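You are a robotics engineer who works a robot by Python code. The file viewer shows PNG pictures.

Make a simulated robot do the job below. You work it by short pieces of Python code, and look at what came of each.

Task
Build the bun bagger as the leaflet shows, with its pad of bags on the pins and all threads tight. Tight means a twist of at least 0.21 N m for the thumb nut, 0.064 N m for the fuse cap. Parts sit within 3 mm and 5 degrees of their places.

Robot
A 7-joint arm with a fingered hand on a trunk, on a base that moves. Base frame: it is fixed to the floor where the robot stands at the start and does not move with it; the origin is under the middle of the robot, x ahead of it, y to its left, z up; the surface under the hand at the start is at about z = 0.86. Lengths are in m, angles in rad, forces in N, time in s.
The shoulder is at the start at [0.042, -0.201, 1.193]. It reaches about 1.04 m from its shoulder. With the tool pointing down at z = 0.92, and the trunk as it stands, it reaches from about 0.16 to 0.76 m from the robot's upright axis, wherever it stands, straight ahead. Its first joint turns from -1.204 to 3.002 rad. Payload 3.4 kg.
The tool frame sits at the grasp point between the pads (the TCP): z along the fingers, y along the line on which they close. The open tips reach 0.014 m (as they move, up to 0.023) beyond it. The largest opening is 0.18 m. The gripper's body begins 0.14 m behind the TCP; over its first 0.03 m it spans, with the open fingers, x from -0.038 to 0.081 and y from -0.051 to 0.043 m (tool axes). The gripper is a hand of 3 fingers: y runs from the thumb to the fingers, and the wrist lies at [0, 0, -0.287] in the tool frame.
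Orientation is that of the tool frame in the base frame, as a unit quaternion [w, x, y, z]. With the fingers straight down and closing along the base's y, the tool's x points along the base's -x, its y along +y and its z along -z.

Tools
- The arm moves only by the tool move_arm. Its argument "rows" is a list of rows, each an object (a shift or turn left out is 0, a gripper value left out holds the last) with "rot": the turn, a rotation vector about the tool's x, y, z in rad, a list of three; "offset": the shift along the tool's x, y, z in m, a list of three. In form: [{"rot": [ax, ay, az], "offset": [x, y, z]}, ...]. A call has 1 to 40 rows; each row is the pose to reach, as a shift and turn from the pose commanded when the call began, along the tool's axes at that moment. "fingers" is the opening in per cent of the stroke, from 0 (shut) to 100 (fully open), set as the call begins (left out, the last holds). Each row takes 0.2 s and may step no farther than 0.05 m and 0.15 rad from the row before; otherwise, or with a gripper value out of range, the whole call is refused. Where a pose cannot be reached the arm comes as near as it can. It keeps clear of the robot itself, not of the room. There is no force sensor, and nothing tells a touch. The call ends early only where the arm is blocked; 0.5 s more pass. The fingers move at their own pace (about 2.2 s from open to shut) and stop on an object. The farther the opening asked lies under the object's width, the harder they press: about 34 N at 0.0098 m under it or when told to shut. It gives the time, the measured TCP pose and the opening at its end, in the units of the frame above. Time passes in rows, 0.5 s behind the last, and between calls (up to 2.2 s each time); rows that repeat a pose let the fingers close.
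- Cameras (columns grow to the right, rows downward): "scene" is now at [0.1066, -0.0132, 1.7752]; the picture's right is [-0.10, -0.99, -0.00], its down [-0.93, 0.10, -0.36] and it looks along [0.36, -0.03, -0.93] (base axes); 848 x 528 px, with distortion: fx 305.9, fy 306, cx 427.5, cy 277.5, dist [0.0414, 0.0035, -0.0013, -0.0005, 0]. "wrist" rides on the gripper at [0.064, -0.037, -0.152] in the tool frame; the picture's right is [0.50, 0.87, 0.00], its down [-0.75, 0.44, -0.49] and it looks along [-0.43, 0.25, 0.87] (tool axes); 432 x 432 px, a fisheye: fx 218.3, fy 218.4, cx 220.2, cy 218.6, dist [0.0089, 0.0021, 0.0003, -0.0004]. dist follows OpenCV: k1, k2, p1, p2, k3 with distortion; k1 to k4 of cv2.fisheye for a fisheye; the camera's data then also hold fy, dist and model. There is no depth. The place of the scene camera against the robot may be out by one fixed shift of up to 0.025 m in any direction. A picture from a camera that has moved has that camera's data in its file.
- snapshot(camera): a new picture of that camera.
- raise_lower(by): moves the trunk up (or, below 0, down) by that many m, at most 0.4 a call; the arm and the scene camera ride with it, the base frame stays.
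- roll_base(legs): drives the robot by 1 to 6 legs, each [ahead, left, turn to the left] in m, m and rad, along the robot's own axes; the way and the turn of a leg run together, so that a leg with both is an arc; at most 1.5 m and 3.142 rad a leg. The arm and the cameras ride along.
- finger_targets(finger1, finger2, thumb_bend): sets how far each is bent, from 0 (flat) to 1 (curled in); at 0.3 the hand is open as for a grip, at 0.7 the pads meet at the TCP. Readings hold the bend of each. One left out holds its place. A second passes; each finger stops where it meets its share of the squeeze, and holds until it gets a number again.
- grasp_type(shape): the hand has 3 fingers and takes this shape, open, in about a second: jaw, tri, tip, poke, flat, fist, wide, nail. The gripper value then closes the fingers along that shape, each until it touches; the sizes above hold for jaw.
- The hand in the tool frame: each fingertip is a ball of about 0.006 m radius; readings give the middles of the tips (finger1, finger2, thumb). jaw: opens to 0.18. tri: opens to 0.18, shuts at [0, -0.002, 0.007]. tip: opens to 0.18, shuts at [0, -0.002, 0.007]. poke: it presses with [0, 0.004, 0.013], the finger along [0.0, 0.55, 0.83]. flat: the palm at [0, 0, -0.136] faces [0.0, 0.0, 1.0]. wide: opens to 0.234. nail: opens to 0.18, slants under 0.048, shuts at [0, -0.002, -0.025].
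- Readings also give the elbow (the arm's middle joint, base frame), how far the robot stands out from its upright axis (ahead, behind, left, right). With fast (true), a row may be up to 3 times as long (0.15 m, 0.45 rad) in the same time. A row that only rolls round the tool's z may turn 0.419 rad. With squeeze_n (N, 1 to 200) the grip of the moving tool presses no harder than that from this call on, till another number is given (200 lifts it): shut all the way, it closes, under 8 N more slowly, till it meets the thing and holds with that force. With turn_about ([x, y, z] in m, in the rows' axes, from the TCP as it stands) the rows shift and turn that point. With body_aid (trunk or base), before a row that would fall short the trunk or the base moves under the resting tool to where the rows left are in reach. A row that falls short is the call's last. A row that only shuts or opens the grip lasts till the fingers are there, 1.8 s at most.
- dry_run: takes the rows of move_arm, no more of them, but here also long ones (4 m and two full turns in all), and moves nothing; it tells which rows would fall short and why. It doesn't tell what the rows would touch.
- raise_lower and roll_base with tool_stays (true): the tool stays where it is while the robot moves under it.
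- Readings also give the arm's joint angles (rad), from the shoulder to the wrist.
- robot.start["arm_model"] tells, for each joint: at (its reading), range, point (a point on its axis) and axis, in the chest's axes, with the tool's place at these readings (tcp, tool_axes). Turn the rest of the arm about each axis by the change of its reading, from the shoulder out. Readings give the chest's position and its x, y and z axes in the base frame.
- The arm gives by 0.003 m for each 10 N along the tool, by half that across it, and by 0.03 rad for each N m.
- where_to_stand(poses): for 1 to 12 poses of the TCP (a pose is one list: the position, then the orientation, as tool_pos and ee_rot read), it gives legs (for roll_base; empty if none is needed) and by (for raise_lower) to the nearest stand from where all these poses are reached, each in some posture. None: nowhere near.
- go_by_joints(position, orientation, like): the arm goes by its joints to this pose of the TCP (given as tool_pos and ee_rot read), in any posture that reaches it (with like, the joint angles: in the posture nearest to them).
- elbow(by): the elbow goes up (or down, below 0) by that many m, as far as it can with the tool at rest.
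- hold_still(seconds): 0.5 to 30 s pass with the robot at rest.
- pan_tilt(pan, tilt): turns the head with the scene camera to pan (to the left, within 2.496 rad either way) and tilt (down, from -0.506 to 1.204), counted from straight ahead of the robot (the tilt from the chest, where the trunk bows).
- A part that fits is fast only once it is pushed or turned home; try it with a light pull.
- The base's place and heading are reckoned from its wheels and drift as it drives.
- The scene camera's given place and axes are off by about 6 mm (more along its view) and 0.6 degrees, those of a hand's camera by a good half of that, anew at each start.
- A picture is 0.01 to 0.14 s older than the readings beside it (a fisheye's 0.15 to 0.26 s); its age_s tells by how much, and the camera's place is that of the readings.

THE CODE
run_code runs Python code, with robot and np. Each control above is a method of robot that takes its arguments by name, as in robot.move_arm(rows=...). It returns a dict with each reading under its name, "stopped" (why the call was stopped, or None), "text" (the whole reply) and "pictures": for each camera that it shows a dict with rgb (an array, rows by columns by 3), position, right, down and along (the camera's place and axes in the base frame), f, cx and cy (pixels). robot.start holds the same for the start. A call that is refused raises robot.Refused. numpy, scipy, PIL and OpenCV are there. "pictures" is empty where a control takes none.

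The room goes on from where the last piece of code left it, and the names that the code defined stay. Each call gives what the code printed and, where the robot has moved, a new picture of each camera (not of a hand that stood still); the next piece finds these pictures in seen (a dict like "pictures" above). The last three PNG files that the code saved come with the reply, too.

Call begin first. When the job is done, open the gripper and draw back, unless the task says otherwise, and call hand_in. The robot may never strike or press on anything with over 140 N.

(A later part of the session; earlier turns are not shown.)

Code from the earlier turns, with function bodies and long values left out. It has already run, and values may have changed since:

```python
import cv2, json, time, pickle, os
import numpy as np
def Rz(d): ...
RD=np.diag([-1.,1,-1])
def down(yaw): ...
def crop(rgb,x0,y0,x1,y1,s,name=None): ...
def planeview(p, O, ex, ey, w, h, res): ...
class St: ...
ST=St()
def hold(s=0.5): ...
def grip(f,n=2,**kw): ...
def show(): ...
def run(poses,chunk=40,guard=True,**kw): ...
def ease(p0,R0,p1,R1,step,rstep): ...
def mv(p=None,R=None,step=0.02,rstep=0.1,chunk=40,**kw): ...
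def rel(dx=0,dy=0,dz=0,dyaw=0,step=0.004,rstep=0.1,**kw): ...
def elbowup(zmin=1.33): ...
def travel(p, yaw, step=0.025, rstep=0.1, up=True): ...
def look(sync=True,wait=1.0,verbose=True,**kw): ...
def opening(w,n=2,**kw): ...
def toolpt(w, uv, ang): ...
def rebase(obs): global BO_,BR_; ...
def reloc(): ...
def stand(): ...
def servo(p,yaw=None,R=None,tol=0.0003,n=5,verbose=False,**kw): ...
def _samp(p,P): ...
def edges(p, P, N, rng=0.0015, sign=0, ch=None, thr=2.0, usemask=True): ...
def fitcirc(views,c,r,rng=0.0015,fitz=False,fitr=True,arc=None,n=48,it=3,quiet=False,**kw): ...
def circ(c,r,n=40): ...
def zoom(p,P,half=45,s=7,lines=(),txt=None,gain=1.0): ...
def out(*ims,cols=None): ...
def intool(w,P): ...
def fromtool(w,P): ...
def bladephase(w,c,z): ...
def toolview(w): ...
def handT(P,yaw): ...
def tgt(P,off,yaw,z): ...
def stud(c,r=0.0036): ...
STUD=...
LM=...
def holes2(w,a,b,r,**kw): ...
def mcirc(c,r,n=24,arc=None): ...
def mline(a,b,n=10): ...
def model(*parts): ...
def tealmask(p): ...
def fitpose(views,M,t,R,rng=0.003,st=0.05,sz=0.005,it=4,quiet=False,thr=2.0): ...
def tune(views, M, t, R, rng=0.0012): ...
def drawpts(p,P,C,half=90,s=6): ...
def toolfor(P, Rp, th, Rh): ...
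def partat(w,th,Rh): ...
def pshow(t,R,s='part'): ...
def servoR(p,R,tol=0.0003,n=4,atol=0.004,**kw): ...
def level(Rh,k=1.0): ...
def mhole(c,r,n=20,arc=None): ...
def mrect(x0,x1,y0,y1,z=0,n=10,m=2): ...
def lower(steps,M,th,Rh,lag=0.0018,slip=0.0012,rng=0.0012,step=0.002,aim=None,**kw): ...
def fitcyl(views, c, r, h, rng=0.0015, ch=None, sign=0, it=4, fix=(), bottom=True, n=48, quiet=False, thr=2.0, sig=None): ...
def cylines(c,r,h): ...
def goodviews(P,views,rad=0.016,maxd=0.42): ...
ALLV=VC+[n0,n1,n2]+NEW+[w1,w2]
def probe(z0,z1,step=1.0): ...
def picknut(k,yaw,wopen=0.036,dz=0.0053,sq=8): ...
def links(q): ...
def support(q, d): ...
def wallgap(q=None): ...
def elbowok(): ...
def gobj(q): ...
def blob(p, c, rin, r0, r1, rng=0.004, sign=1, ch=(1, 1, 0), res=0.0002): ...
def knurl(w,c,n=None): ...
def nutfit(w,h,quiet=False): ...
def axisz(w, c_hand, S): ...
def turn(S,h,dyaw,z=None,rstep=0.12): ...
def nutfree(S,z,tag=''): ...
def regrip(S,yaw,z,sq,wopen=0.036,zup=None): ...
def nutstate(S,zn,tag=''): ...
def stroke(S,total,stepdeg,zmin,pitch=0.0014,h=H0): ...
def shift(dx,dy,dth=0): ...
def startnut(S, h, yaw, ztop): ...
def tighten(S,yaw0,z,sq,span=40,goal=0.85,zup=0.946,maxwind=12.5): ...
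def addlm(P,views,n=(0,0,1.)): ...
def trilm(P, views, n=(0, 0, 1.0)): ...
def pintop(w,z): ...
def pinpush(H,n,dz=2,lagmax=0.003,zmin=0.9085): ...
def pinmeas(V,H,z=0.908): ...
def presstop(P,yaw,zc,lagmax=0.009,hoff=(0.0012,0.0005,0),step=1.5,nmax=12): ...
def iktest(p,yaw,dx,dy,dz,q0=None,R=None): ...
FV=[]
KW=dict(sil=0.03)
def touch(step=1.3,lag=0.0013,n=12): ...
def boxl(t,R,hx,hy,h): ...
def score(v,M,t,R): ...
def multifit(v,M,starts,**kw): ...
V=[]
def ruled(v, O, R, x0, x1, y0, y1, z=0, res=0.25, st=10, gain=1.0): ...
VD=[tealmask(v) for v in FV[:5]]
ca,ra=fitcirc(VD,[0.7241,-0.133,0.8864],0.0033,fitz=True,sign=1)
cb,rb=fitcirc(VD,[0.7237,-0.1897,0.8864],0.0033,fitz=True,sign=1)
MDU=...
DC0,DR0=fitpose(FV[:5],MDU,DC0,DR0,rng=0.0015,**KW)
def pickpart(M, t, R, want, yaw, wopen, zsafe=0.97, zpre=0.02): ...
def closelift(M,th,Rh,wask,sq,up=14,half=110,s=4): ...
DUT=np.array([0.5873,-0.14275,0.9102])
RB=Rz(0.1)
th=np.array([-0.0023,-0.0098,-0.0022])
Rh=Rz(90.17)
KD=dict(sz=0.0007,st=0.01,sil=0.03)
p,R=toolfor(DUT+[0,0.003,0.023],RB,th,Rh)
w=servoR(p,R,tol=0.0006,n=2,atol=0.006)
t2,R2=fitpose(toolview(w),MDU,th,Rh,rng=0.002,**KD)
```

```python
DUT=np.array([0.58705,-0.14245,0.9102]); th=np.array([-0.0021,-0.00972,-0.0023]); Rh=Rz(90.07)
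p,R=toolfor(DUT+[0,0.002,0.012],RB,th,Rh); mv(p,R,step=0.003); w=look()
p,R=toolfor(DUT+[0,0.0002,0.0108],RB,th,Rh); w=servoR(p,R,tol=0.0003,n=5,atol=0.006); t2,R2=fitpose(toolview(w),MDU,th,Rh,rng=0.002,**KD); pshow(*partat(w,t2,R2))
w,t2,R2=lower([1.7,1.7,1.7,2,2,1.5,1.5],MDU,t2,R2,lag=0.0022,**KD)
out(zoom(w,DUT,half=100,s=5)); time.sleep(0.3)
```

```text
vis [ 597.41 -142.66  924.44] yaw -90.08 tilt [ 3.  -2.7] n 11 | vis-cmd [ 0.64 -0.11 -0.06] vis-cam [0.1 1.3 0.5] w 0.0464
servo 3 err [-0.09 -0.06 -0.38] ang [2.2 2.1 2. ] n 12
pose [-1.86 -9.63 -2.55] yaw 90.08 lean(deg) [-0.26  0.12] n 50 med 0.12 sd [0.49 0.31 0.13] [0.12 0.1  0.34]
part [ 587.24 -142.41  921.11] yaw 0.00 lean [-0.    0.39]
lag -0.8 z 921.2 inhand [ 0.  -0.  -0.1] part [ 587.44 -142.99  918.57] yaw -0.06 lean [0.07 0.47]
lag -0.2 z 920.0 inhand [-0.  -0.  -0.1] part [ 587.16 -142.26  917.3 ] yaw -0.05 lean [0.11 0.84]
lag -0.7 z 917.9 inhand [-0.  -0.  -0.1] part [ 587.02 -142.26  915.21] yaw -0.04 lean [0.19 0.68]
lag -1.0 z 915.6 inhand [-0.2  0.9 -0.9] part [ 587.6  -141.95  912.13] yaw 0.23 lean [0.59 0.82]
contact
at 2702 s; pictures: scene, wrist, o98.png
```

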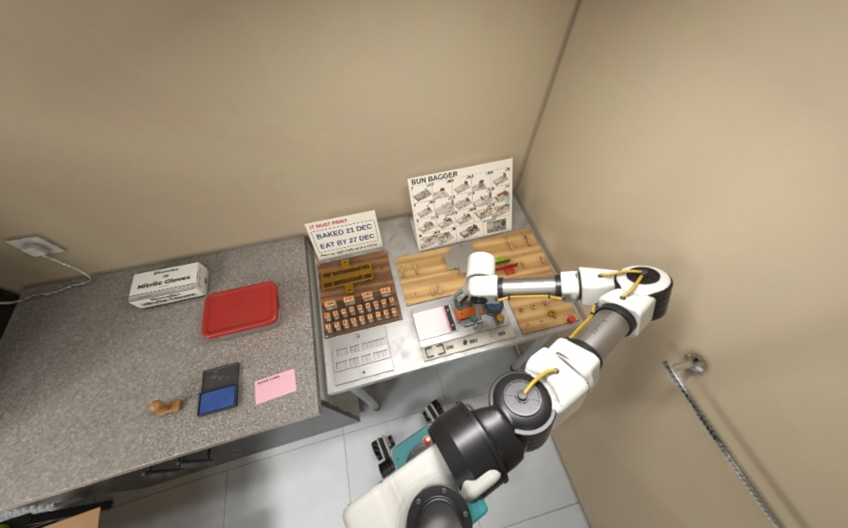

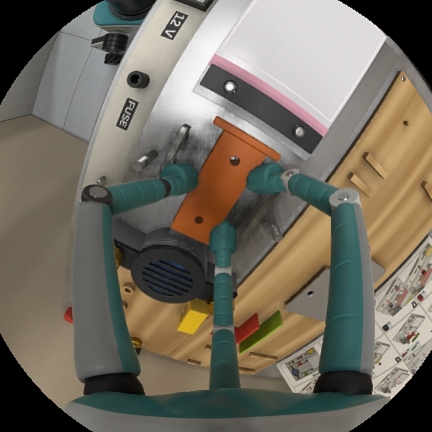

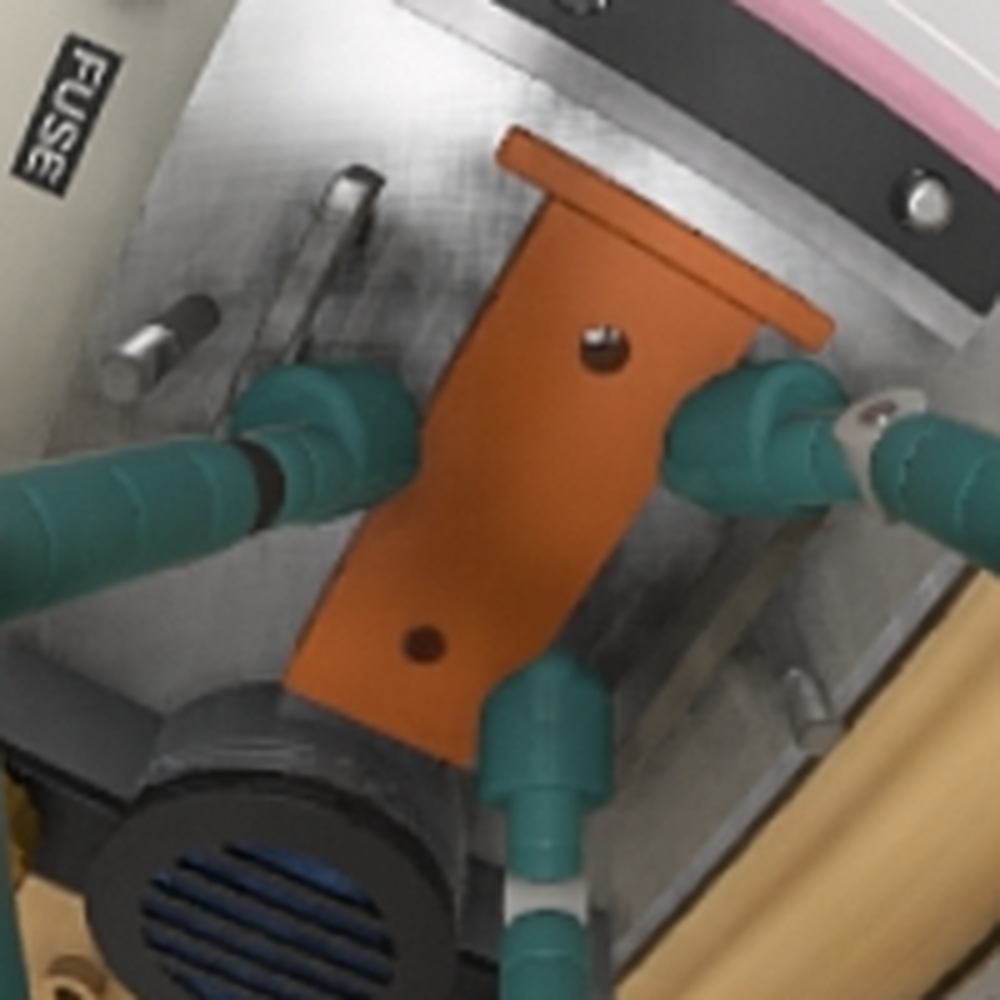

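```python
t,R=fitpose(w,MDU,DUT,RB,rng=0.002,**KW); print(ST.w,ST.tips*1000)
opening(0.058,n=1); hold(0.6); rel(dz=25,step=0.006); w=look(); t,R=fitpose(w,MDU,DUT,RB,rng=0.002,**KW)
opening(0.02,n=1,squeeze_n=15); grip(0,n=1,squeeze_n=15); hold(0.5)
for y in (-0.1255,-0.159):
    travel([0.587,y,0.94],-120); w=look(verbose=False)
    w=presstop(np.array([0.587,y,0.9102]),-120,0.9245,lagmax=0.005,step=1.7,nmax=9)
mv([0.587,-0.14,0.965],step=0.01); opening(0.13,n=2)
V=[]
for p,y in (([0.587,-0.14,0.96],-120),([0.587,-0.14,0.96],-30),([0.587,-0.12,0.96],60)):
    travel(p,y); V.append(look())
tD,RD_=fitpose(V,MDU,DUT,RB,rng=0.002,**KW)
out(*[zoom(v,DUT,half=65,s=4) for v in V]); time.sleep(0.3)
```

```text
pose [ 587.59 -141.85  912.47] yaw 0.21 lean(deg) [1.91 0.57] n 44 med 0.16 sd [0.61 0.98 0.24] [0.19 0.23 0.74]
0.0434 [[ 21.6  12.4   6.6]
 [-23.9  12.    6.7]
 [ -0.1 -29.1   7.3]]
vis [ 597.15 -144.73  940.59] yaw -90.06 tilt [-5.3  0.9] n 12 | vis-cmd [ 0.29 -0.44 -0.99] vis-cam [ 0.5  1.3 -0.9] w 0.059
pose [ 587.55 -142.38  909.86] yaw -0.09 lean(deg) [1.   0.33] n 57 med 0.12 sd [0.54 1.2  0.14] [0.12 0.14 0.58]
servo 2 err [ 0.14 -0.51  0.13] ang [-0.4  2.7 -0.8] n 7
(z,lag,w,n) [(927.3, 0.6, 0.0, 6), (925.0, 0.0, 0.0, 9), (923.7, 0.4, 0.0, 9), (923.5, 1.9, 0.0, 10), (923.3, 3.4, 0.0, 9), (923.3, 5.1, 0.0, 7)]
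servo 2 err [-0.52 -0.16  0.24] ang [ 0.7  1.3 -1.3] n 14
(z,lag,w,n) [(926.0, -0.5, 0.0, 15), (925.0, 0.1, 0.0, 13), (923.8, 0.6, 0.0, 13), (923.5, 2.0, 0.0, 12), (923.4, 3.7, 0.0, 13), (923.3, 5.2, 0.0, 13)]
vis [ 587.21 -140.4   961.14] yaw -119.94 tilt [ 2.1 -0.3] n 14 | vis-cmd [ 0.21 -0.4   1.14] vis-cam [-1.5  1.  -0.1] w 0.1291
vis [ 585.95 -140.14  959.92] yaw -29.98 tilt [-0.5  5. ] n 21 | vis-cmd [-1.05 -0.14 -0.08] vis-cam [0.9 0.1 0.1] w 0.1291
vis [ 586.97 -120.52  959.27] yaw 59.88 tilt [-3.1 -0.9] n 17 | vis-cmd [-0.03 -0.52 -0.73] vis-cam [-0.2  1.7  0.4] w 0.1291
pose [ 587.41 -142.2   910.39] yaw 0.14 lean(deg) [-0.12 -0.42] n 206 med 0.20 sd [0.25 0.6  0.09] [0.05 0.06 0.16]
at 2754 s; pictures: scene, wrist, o99.png
```

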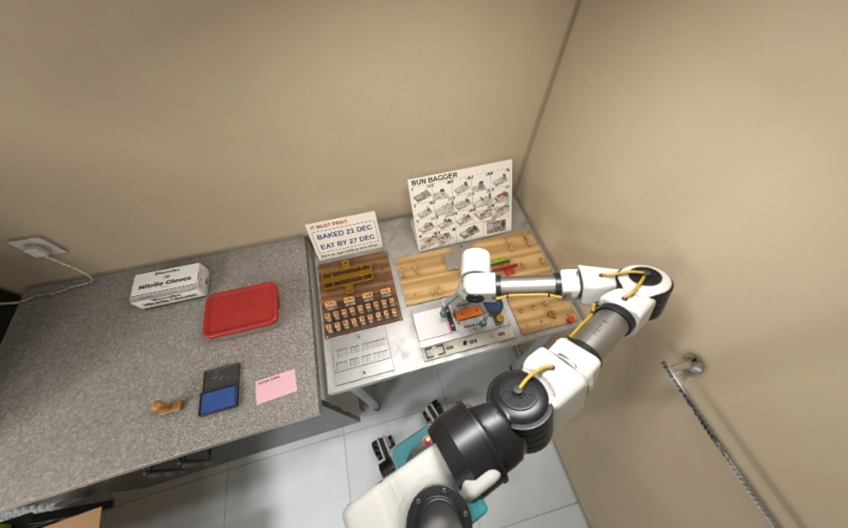

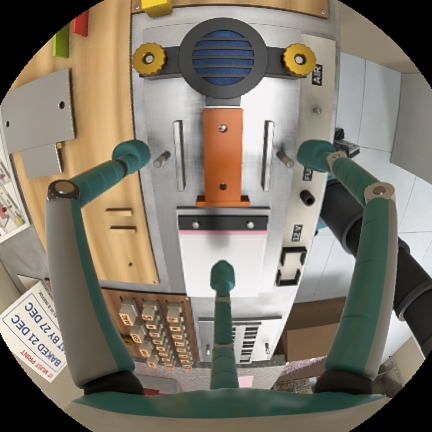

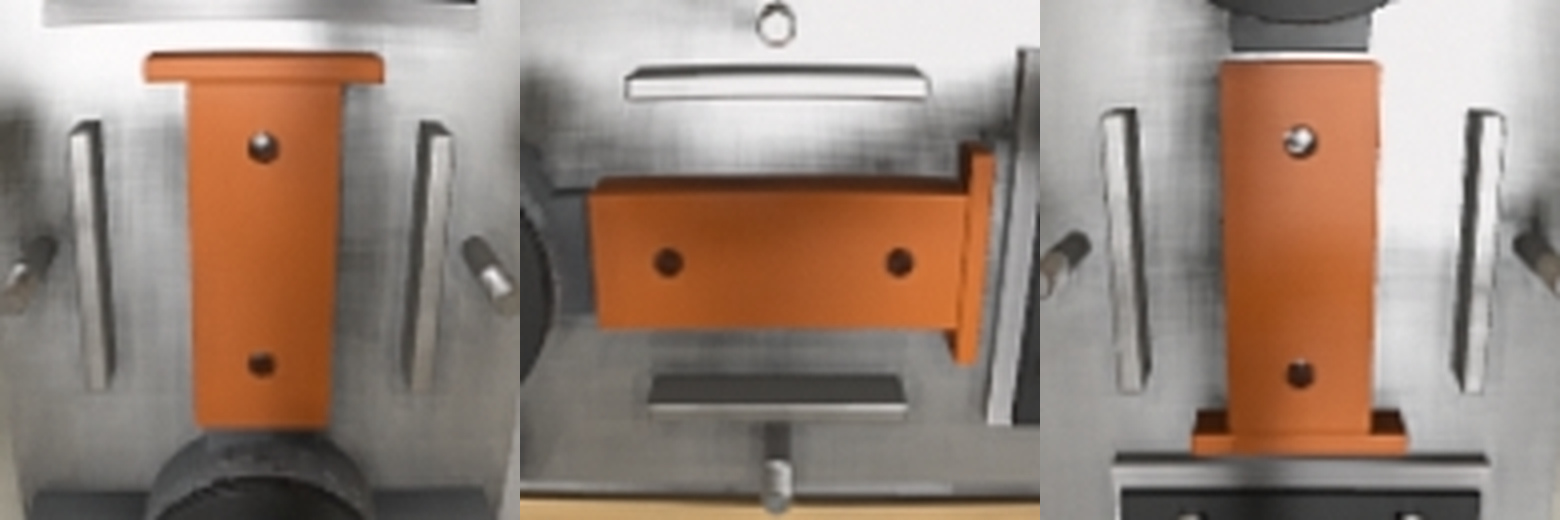

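```python
VT=[tealmask(v) for v in FV[:8]]
ca,ra=fitcirc(VT,[0.8943,-0.2158,0.8823],0.0042,fitz=True,sign=1); cb,rb=fitcirc(VT,[0.7788,-0.2151,0.8823],0.0042,fitz=True,sign=1)
TC0=(ca+cb)/2; TR0=Rz(np.degrees(np.arctan2(ca[1]-cb[1],ca[0]-cb[0]))); pshow(TC0,TR0)
sv=[planeview(v,TC0+TR0@[-0.0705,0.05,0.006],TR0@[0,-1,0],[0,0,-1],0.1,0.025,0.000125) for v in V]
for a in sv:
    for zz in range(0,16,5): cv2.line(a,(0,int((6+zz)*8)),(40,int((6+zz)*8)),(255,0,0),1)
out(*[ruled(v,TC0,TR0,-85,85,-65,100,res=0.25) for v in (FV[2],FV[3],FV[4])],np.vstack(sv),cols=2); time.sleep(0.3)
print(STUD)
for k in ('FM','NM'):
    S=STUD[k]; fitcyl(V+goodviews(np.r_[S[:2],0.928],ALLV,0.008,0.27)[:8],[S[0],S[1],0.929],0.004,0.036,fix='h')
out(*[zoom(v,np.r_[STUD[k][:2],0.915],half=22,s=8,gain=1.2,lines=L) for k in ('FM','NM') for L in ([],cylines(np.r_[STUD[k][:2],0.929],0.004,0.0365)) for v in V],cols=6); time.sleep(0.3)
```

```text
circ [ 894.5  -216.81  880.56] d 8.89 n 374 med 0.25
circ [ 778.6  -216.15  880.59] d 9.59 n 336 med 0.18
part [ 836.55 -216.48  880.58] yaw -0.32 lean [ 0. -0.]
{'FR': array([ 0.6449, -0.2337,  0.933 ]), 'NR': array([ 0.5292, -0.2339,  0.933 ]), 'FM': array([ 0.6452, -0.1437,  0.928 ]), 'NM': array([ 0.5292, -0.1439,  0.928 ])}
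cyl [ 644.94 -143.72  929.74] d 7.45 h 36.00 n 465 med 0.25 sd [0.04 0.04 0.1  0.03 0.01]
cyl [ 529.29 -144.06  930.76] d 7.70 h 36.00 n 455 med 0.23 sd [0.04 0.04 0.11 0.03 0.01]
at 2754 s; pictures: o100.png
```

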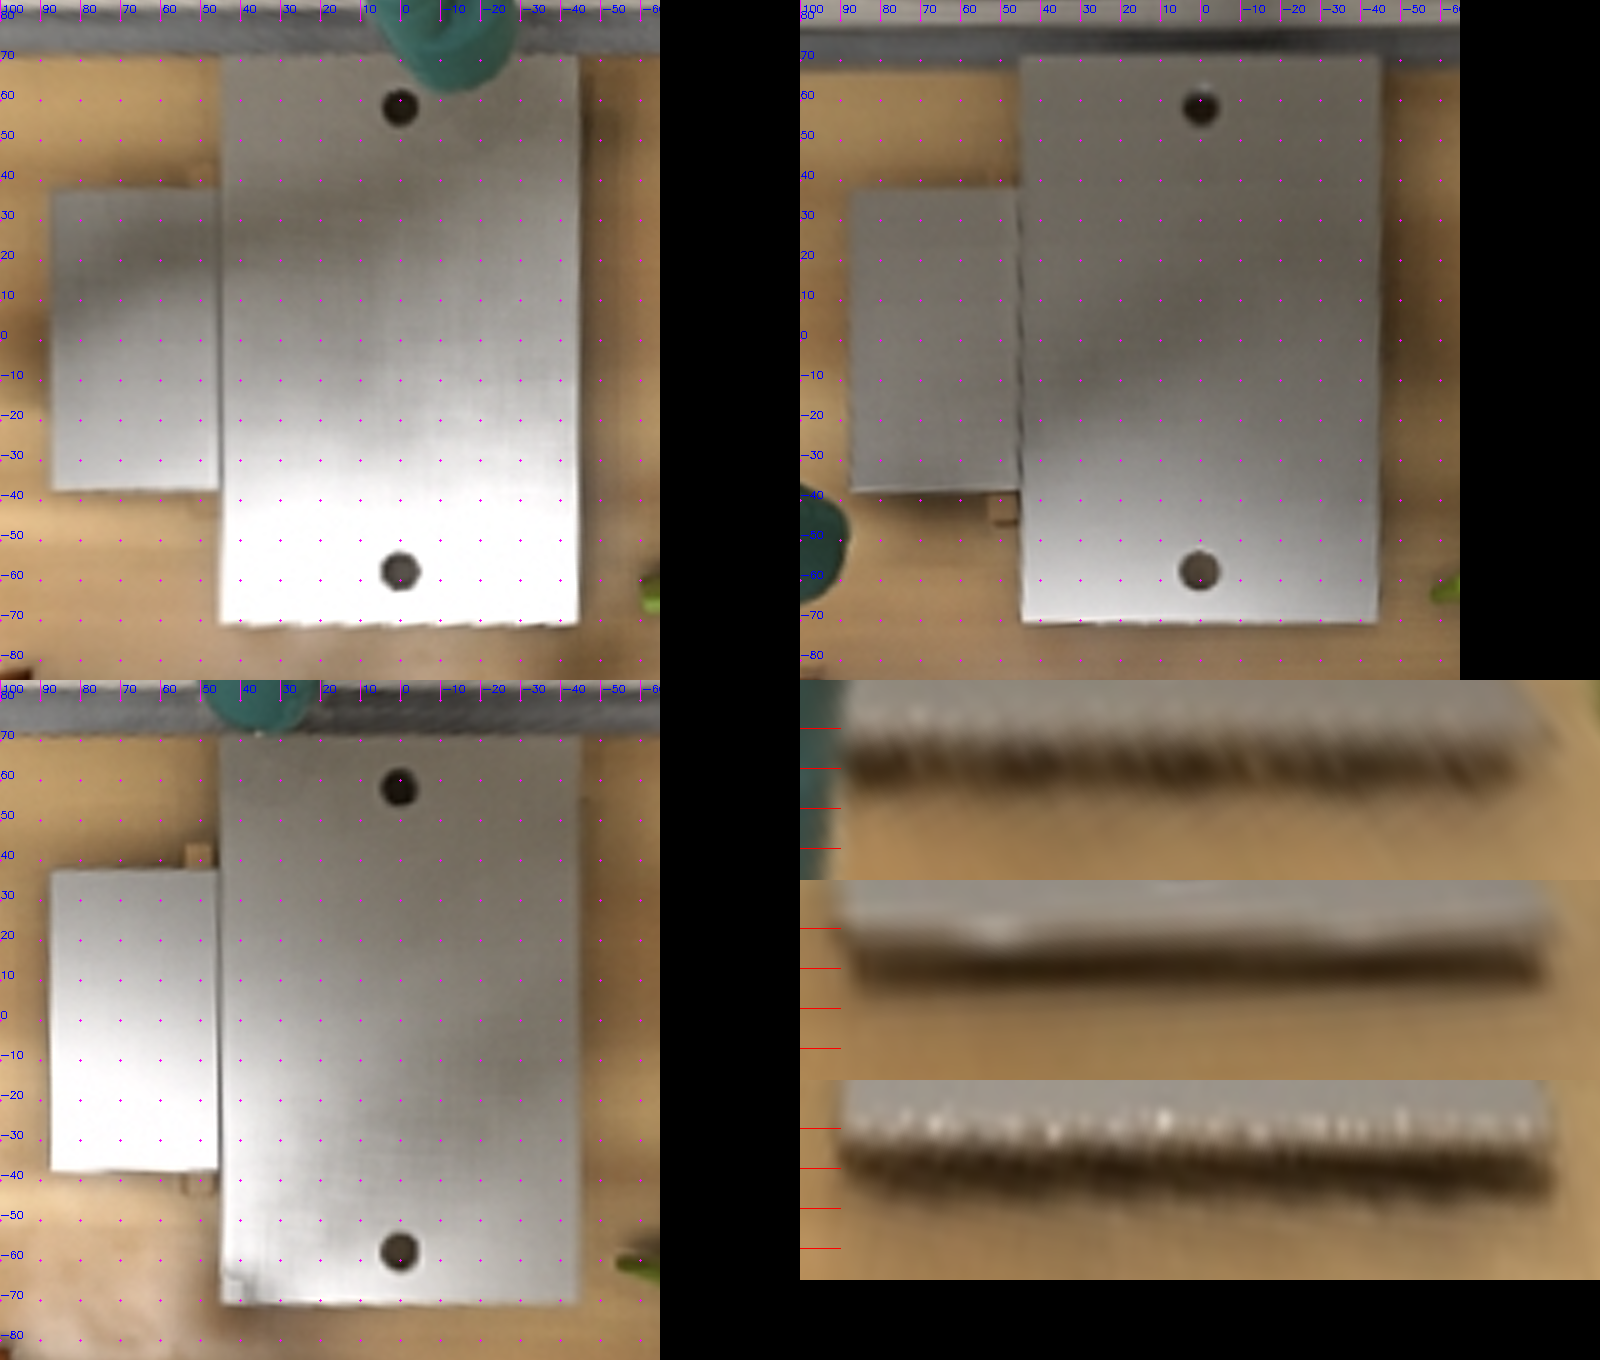

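```python
LP=np.array([L['P'] for L in LM if L['n'][2]<0.9 and L['P'][0]>0.9 and L['P'][1]<-0.02]); A=np.c_[np.ones(len(LP)),LP[:,1]+0.25,LP[:,2]-0.877]; c=np.linalg.lstsq(A,LP[:,0],rcond=None)[0]; print(len(LP),c,np.abs(A@c-LP[:,0]).max())
MTR=model(mhole([58,0,0],4.7),mhole([-58,0,0],4.7),mline([-68,-45,0],[68,-45,0],16),mline([71,-42,0],[71,42,0],12),mline([-71,42,0],[-71,-42,0],12),mline([68,45,0],[42,45,0],6),mline([-42,45,0],[-68,45,0],6),mline([37.7,56,0],[37.7,85,0],6),mline([-37.7,85,0],[-37.7,56,0],6),mline([35,87.3,0],[-35,87.3,0],10))
TC0,TR0=fitpose(FV[:8],MTR,TC0,TR0,rng=0.0015,**KW)
out(*[ruled(v,[0.9,-0.25,0.87],np.eye(3),-15,50,-40,40,res=0.15,st=5,gain=1.3) for v in (FV[2],FV[3],FV[4],FV[-1])],cols=2); time.sleep(0.5)
for v in (FV[2],FV[3],FV[4],FV[-1]): print(v['position'])
```

```text
69 [0.9318 0.0059 0.5617] 0.012796686718481887
pose [ 836.56 -216.47  880.55] yaw -0.33 lean(deg) [-0.37 -0.1 ] n 491 med 0.19 sd [0.1  0.09 0.04] [0.05 0.04 0.09]
[ 0.8126 -0.2686  1.0984]
[ 0.7482 -0.2178  1.097 ]
[ 0.8194 -0.1448  1.0978]
[ 0.7879 -0.4132  1.0828]
at 2754 s; pictures: o102.png
```

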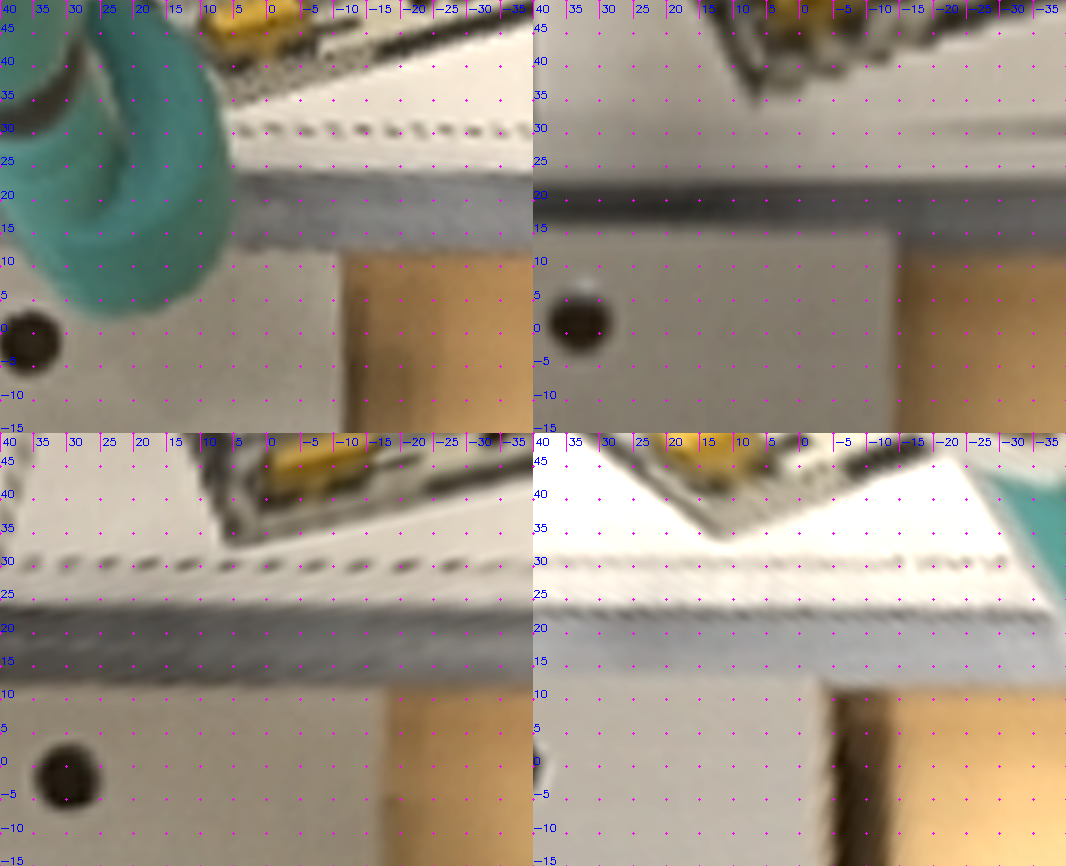

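```python
opening(0.172,n=2); hold(0.8); w=look(); t=toolview(w); print(ST.tips*1000)
a=ruled(t,[0,0,-0.007],np.eye(3),-35,35,-125,-65,res=0.1,st=5)
tip=RD@ST.tips[2]*1000; cv2.circle(a,(int((-65-tip[1])/0.1),int((35-tip[0])/0.1)),60,(255,255,0),1)
out(a,crop(w,30,110,190,260,4.5)); time.sleep(0.4)
```

```text
vis [ 586.95 -120.49  959.3 ] yaw 59.87 tilt [-3. -1.] n 21 | vis-cmd [-0.02  0.03  0.03] vis-cam [-0.2  1.7  0.5] w 0.1714
[[ 80.5  46.4   6.9]
 [-80.   45.4   8. ]
 [  0.1 -91.9   6.7]]
at 2757 s; pictures: scene, wrist, o103.png
```

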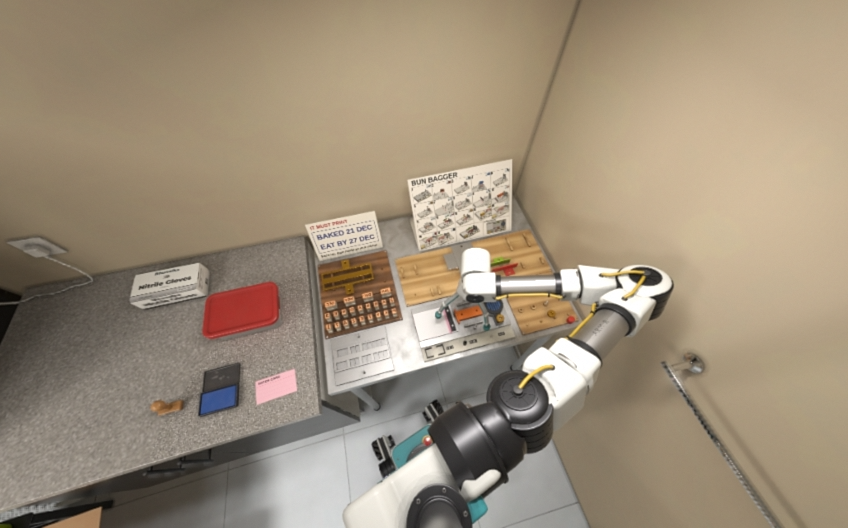

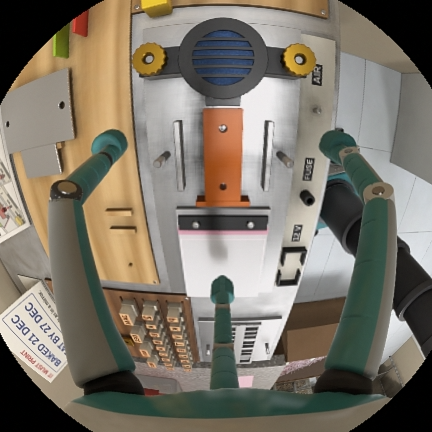

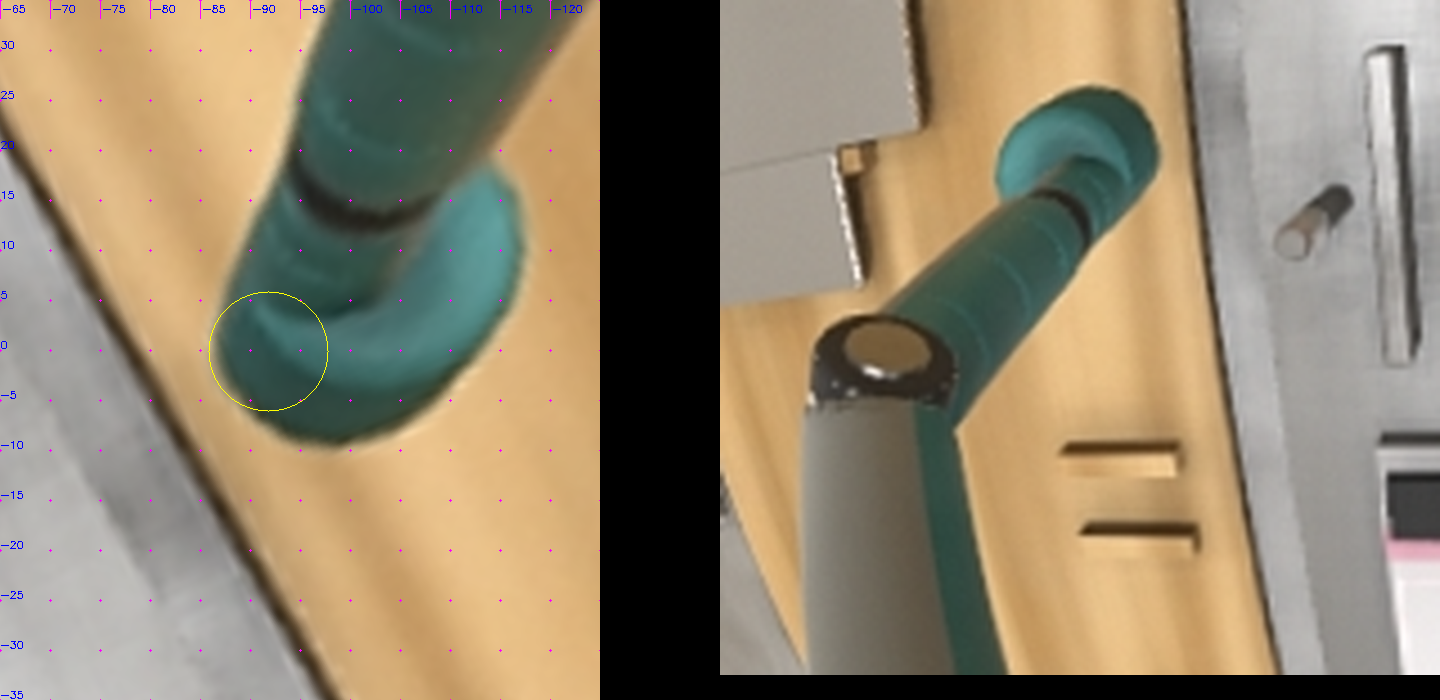

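```python
yaw=59.7; want=Rz(-60)@np.array([0.0003,-0.008,-0.004])+[0.0008,0.0005,0]
w,th,Rh=pickpart(MTR,TC0,TR0,want,yaw,0.177,zsafe=0.965,zpre=0.018); show()
out(drawpts(toolview(w),MTR[0]@Rh.T+th,[0,0,0],half=160,s=3)); time.sleep(0.4)
```

```text
vis [ 837.18 -209.53  910.73] yaw 59.86 tilt [-3.  -0.8] n 21 | vis-cmd [ 0.85 -0.12  0.18] vis-cam [0.  0.8 0.6] w 0.1756
pose [ 836.4  -216.57  880.65] yaw -0.47 lean(deg) [-0.36 -0.11] n 78 med 0.20 sd [0.1  0.11 0.08] [0.09 0.13 0.17]
servo 2 err [ 0.12 -0.54  0.67] ang [ 1.  -1.8 -2. ] n 18
servo 0 err [ 0.06  0.38 -0.88] ang [ 0.4 -2.2 -2.2] n 13
pose [ 836.55 -216.84  880.93] yaw -0.50 lean(deg) [-0.35 -0.09] n 78 med 0.20 sd [0.09 0.11 0.08] [0.09 0.13 0.14]
before [-5.78 -3.88 -4.6 ] yaw -60.32 lean [-0.34  0.35]
p [ 836.9 -212.3  884.4] yaw 59.7 z [-0.003  0.001 -1.   ] w 0.1756 q [ 1.17  1.07 -1.47  1.36  1.43 -1.28 -2.04] elb [ 0.494 -0.306  1.281] trunk [-0.469, 0.073] t 2770.9
at 2771 s; pictures: scene, wrist, o104.png
```

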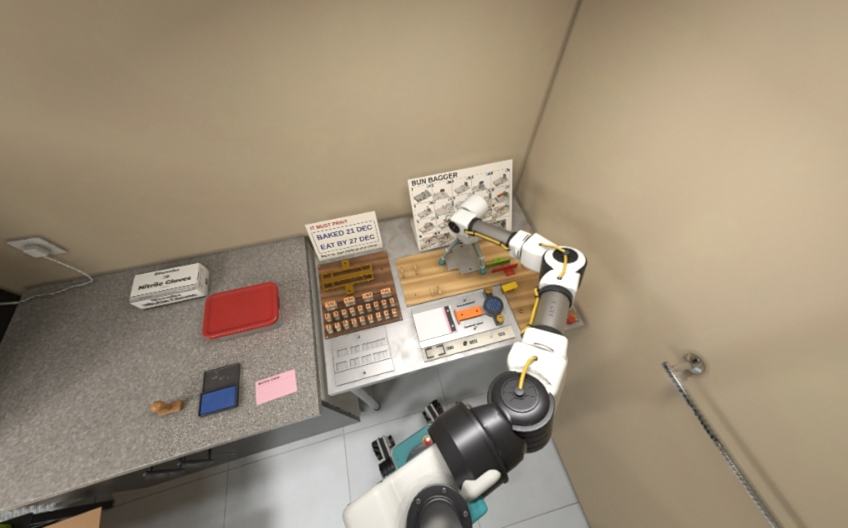

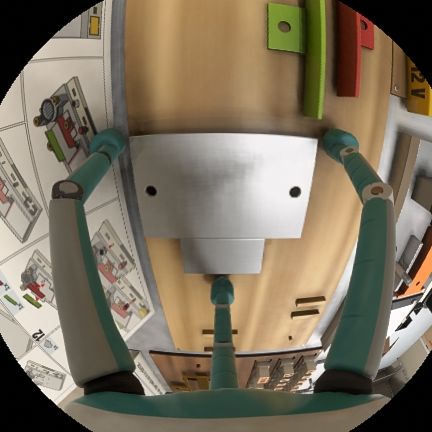

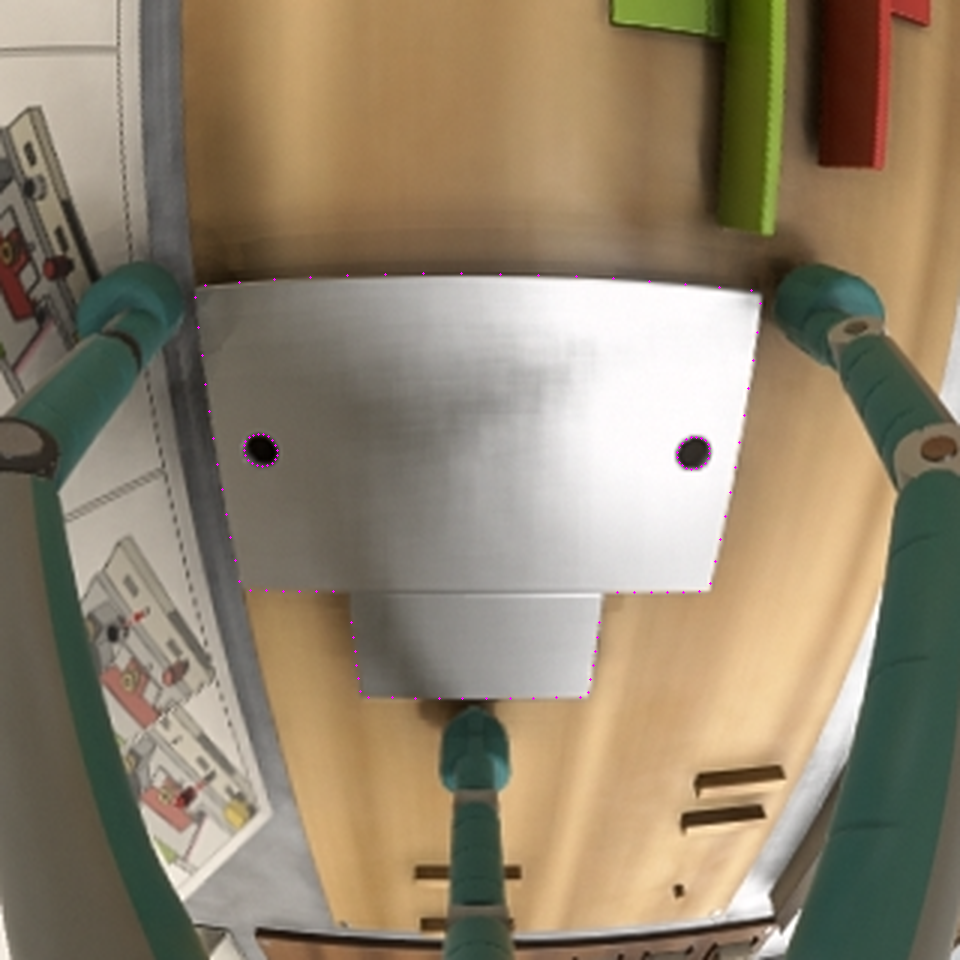

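```python
rel(dy=2.5,dz=-0.8); w=look(sync=False); t,R=fitpose(w,MTR,TC0,TR0,rng=0.002,st=0.002,sz=0.0003,**KW); Rv=w['tR']@RD; th=Rv.T@(t-w['tp']); Rh=Rv.T@R; pshow(th,Rh)
grip(0,n=1,squeeze_n=7); hold(1.5); print(ST.w,ST.tips*1000)
w,th,Rh=closelift(MTR,th,Rh,0.0,13,up=12,half=140,s=3)
```

```text
vis [ 836.61 -206.78  885.11] yaw 59.85 tilt [-3.5  0.6] n 11 | vis-cmd [0.49 0.61 0.38] vis-cam [ 0.3  0.4 -0.4] w 0.1756
pose [ 836.63 -216.79  880.7 ] yaw -0.47 lean(deg) [-0.32 -0.07] n 76 med 0.18 sd [0.09 0.11 0.08] [0.08 0.13 0.14]
part [-8.64 -5.06 -4.4 ] yaw -60.32 lean [-0.29  0.43]
0.1562 [[ 76.6  45.3   6. ]
 [-66.   39.6   8.4]
 [ -0.4 -84.9   6.9]]
0.1548 [[76.0, 44.0, 7.1], [-62.5, 38.1, 8.9], [-0.1, -84.2, 7.1]]
pose [-9.94 -3.64 -4.28] yaw -60.01 lean(deg) [-0.11  0.24] n 43 med 0.20 sd [0.41 0.3  0.17] [0.19 0.22 0.2 ]
vis [ 836.44 -207.23  896.82] yaw 59.85 tilt [-1.7 -0.2] n 16 | vis-cmd [0.33 0.16 0.09] vis-cam [-1.1  1.1  0.8] w 0.156
pose [-9.8  -3.82 -4.89] yaw -60.05 lean(deg) [0.67 0.16] n 42 med 0.13 sd [0.55 0.39 0.2 ] [0.23 0.3  0.2 ]
0.156
at 2783 s; pictures: scene, wrist, o105.png
```

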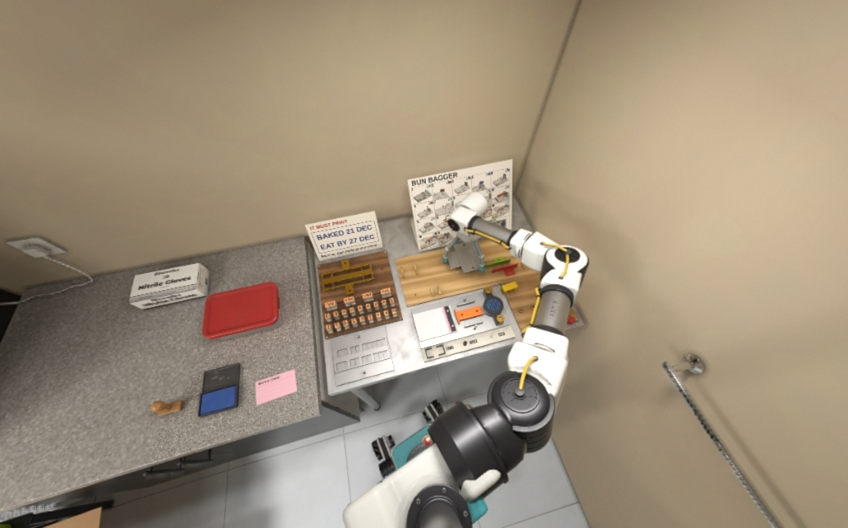

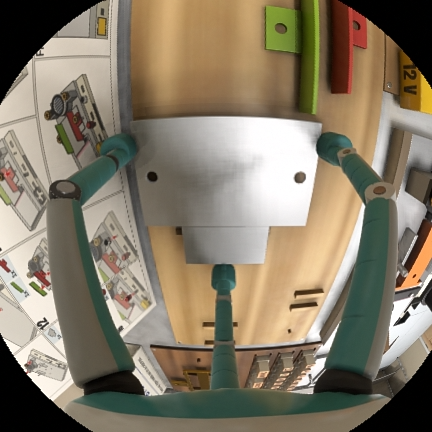

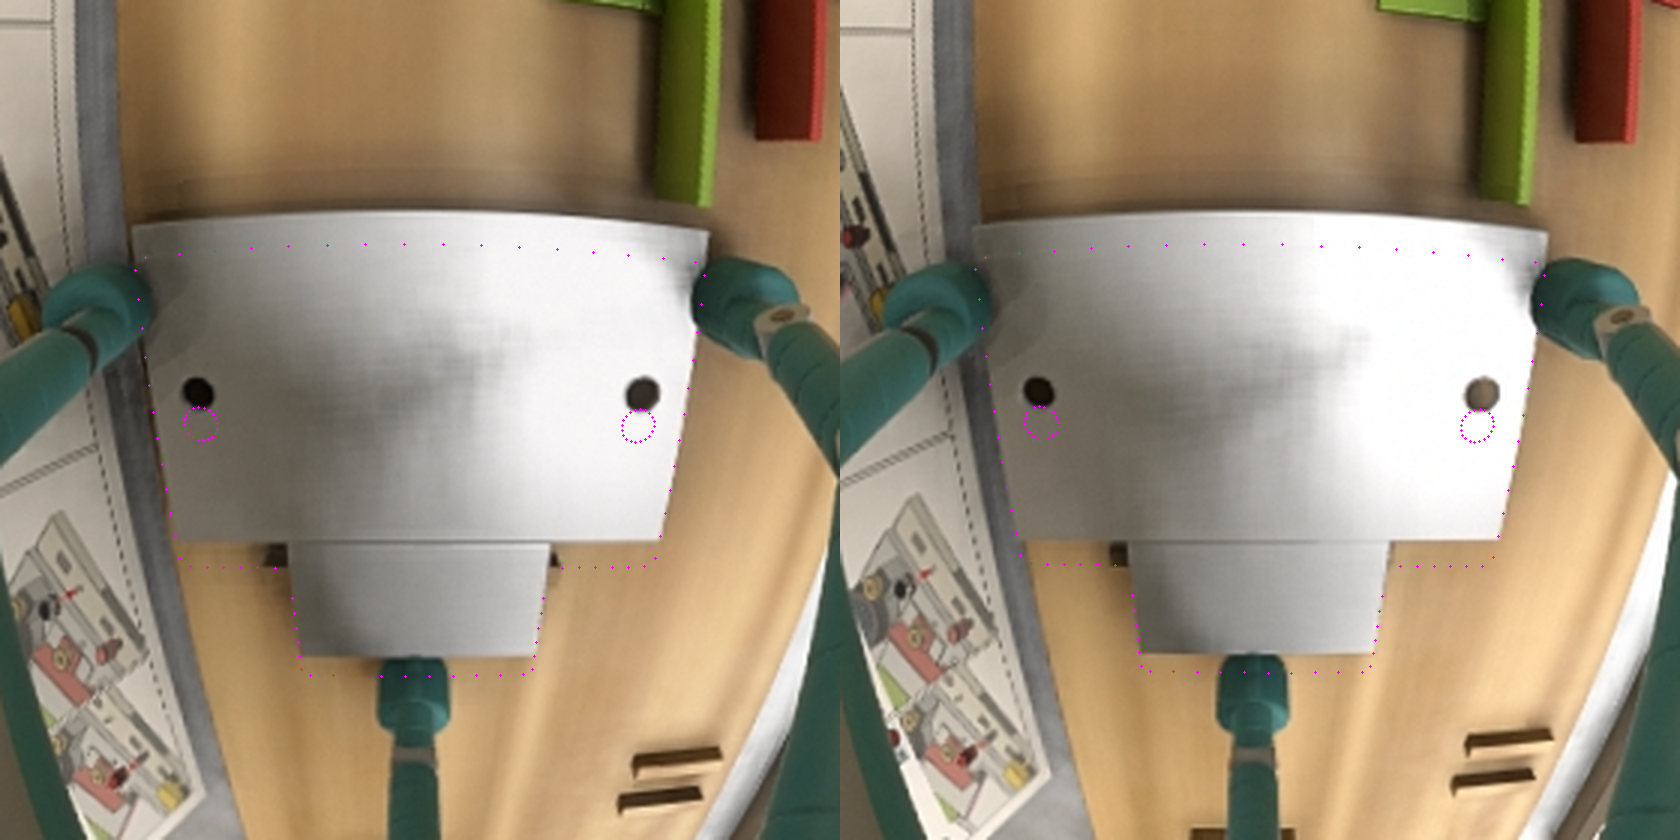

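```python
th=th+Rh@[0,-0.009,0]; KT=dict(sz=0.002,st=0.03,sil=0.03)
th,Rh=fitpose(toolview(w),MTR,th,Rh,rng=0.004,**KT); pshow(*partat(w,th,Rh))
rel(dy=6,dz=4,step=0.003); hold(4); w=look(); th,Rh=fitpose(toolview(w),MTR,th,Rh,rng=0.003,**KT); pshow(*partat(w,th,Rh)); print(ST.w,ST.tips*1000)
out(drawpts(toolview(w),MTR[0]@Rh.T+th,[0,0,0],half=140,s=3)); time.sleep(0.4)
```

```text
pose [-17.35  -8.07  -4.95] yaw -59.83 lean(deg) [0.21 0.44] n 71 med 0.20 sd [0.28 0.21 0.12] [0.14 0.16 0.19]
part [ 834.7  -226.28  891.88] yaw 0.02 lean [-0.17  0.42]
vis [ 835.71 -201.04  901.51] yaw 59.85 tilt [-2.  -0.2] n 16 | vis-cmd [-0.74  0.19  0.69] vis-cam [-0.4  1.6  1. ] w 0.156
pose [-17.35  -8.23  -4.96] yaw -59.79 lean(deg) [0.25 0.19] n 70 med 0.21 sd [0.28 0.22 0.12] [0.15 0.15 0.19]
part [ 834.09 -220.18  896.56] yaw 0.06 lean [0.08 0.32]
0.156 [[ 75.8  43.7   7. ]
 [-62.9  37.4   9.2]
 [  0.1 -84.2   8. ]]
at 2790 s; pictures: scene, wrist, o106.png
```

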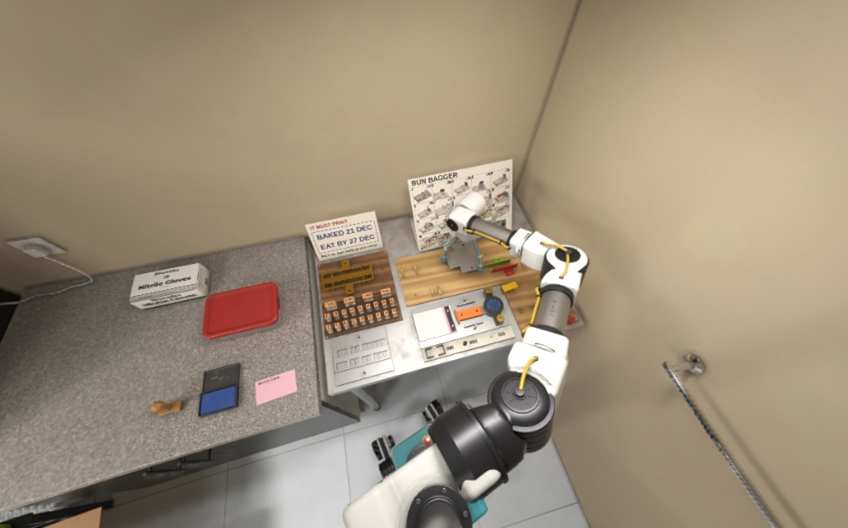

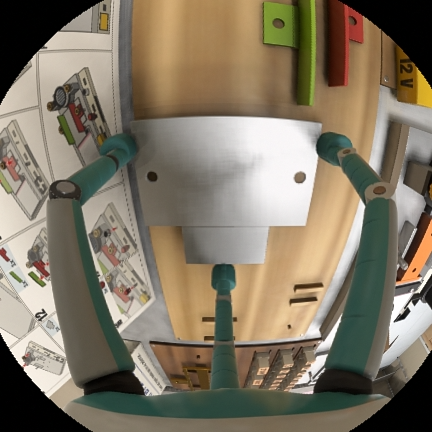

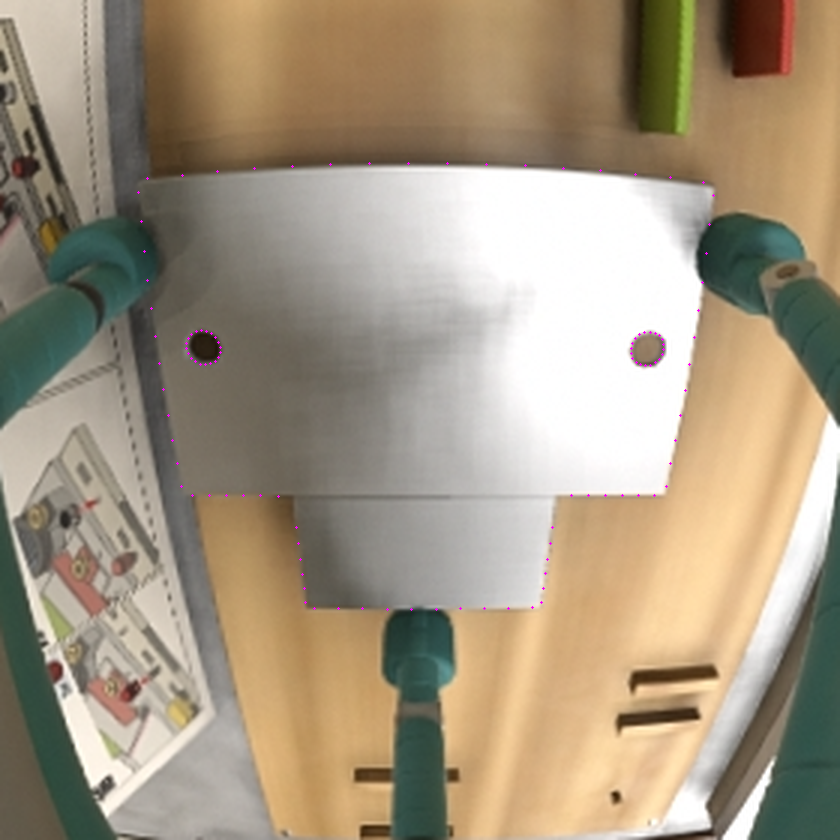

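```python
TRT=np.array([0.58713,-0.14385,0.9146]); RB=Rz(0.13); Rh=Rz(-59.8); th=np.array([-0.01735,-0.00815,-0.00495])
travel([0.825,-0.19,0.96],ST.yaw,step=0.008); p,R=toolfor(TRT+[0,0.002,0.042],RB,th,Rh); travel(p,59.9,step=0.012); w=look()
KT=dict(sz=0.0008,st=0.02,sil=0.03); t2,R2=fitpose(toolview(w),MTR,th,Rh,rng=0.002,**KT); show()
p,R=toolfor(TRT+[0,0,0.0225],RB,t2,Rz(np.degrees(np.arctan2(R2[1,0],R2[0,0])))); mv(p+[0,0,0.002],R,step=0.005); w=servoR(p,R,tol=0.00035,n=5,atol=0.004); t2,R2=fitpose(toolview(w),MTR,t2,R2,rng=0.002,**KT); t,R=partat(w,t2,R2); pshow(t,R)
out(*[zoom(w,np.r_[STUD[k][:2],0.933],half=16,s=14,gain=1.2,lines=L) for k in ('FM','NM') for L in ([],[circ(np.r_[STUD[k][:2],0.930],0.0038)]+[circ([0,0,0],0.0047)@R.T+t+R@[x,0,0] for x in (-0.058,0.058)])],cols=4); time.sleep(0.4)
```

```text
vis [ 590.24 -122.51  959.67] yaw 59.85 tilt [-1.6  1.4] n 20 | vis-cmd [ 1.47  0.24 -1.88] vis-cam [-0.1  0.8  0.2] w 0.156
pose [-17.6   -8.08  -5.18] yaw -59.90 lean(deg) [0.02 0.37] n 68 med 0.19 sd [0.29 0.2  0.13] [0.15 0.15 0.19]
p [ 590.9 -125.4  960.1] yaw 59.7 z [-0.003  0.001 -1.   ] w 0.156 q [ 1.06  1.5  -1.44  2.4   1.26 -1.35 -1.41] elb [ 0.375 -0.406  1.341] trunk [-0.469, 0.073] t 2801.6
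servo 1 err [0.07 0.08 0.26] ang [1.1 5.4 2.2] n 21
pose [-17.78  -7.87  -5.25] yaw -60.10 lean(deg) [-0.18  0.53] n 66 med 0.20 sd [0.32 0.21 0.14] [0.16 0.17 0.23]
part [ 586.77 -143.98  936.78] yaw -0.20 lean [-0.86  0.17]
at 2806 s; pictures: scene, wrist, o107.png
```

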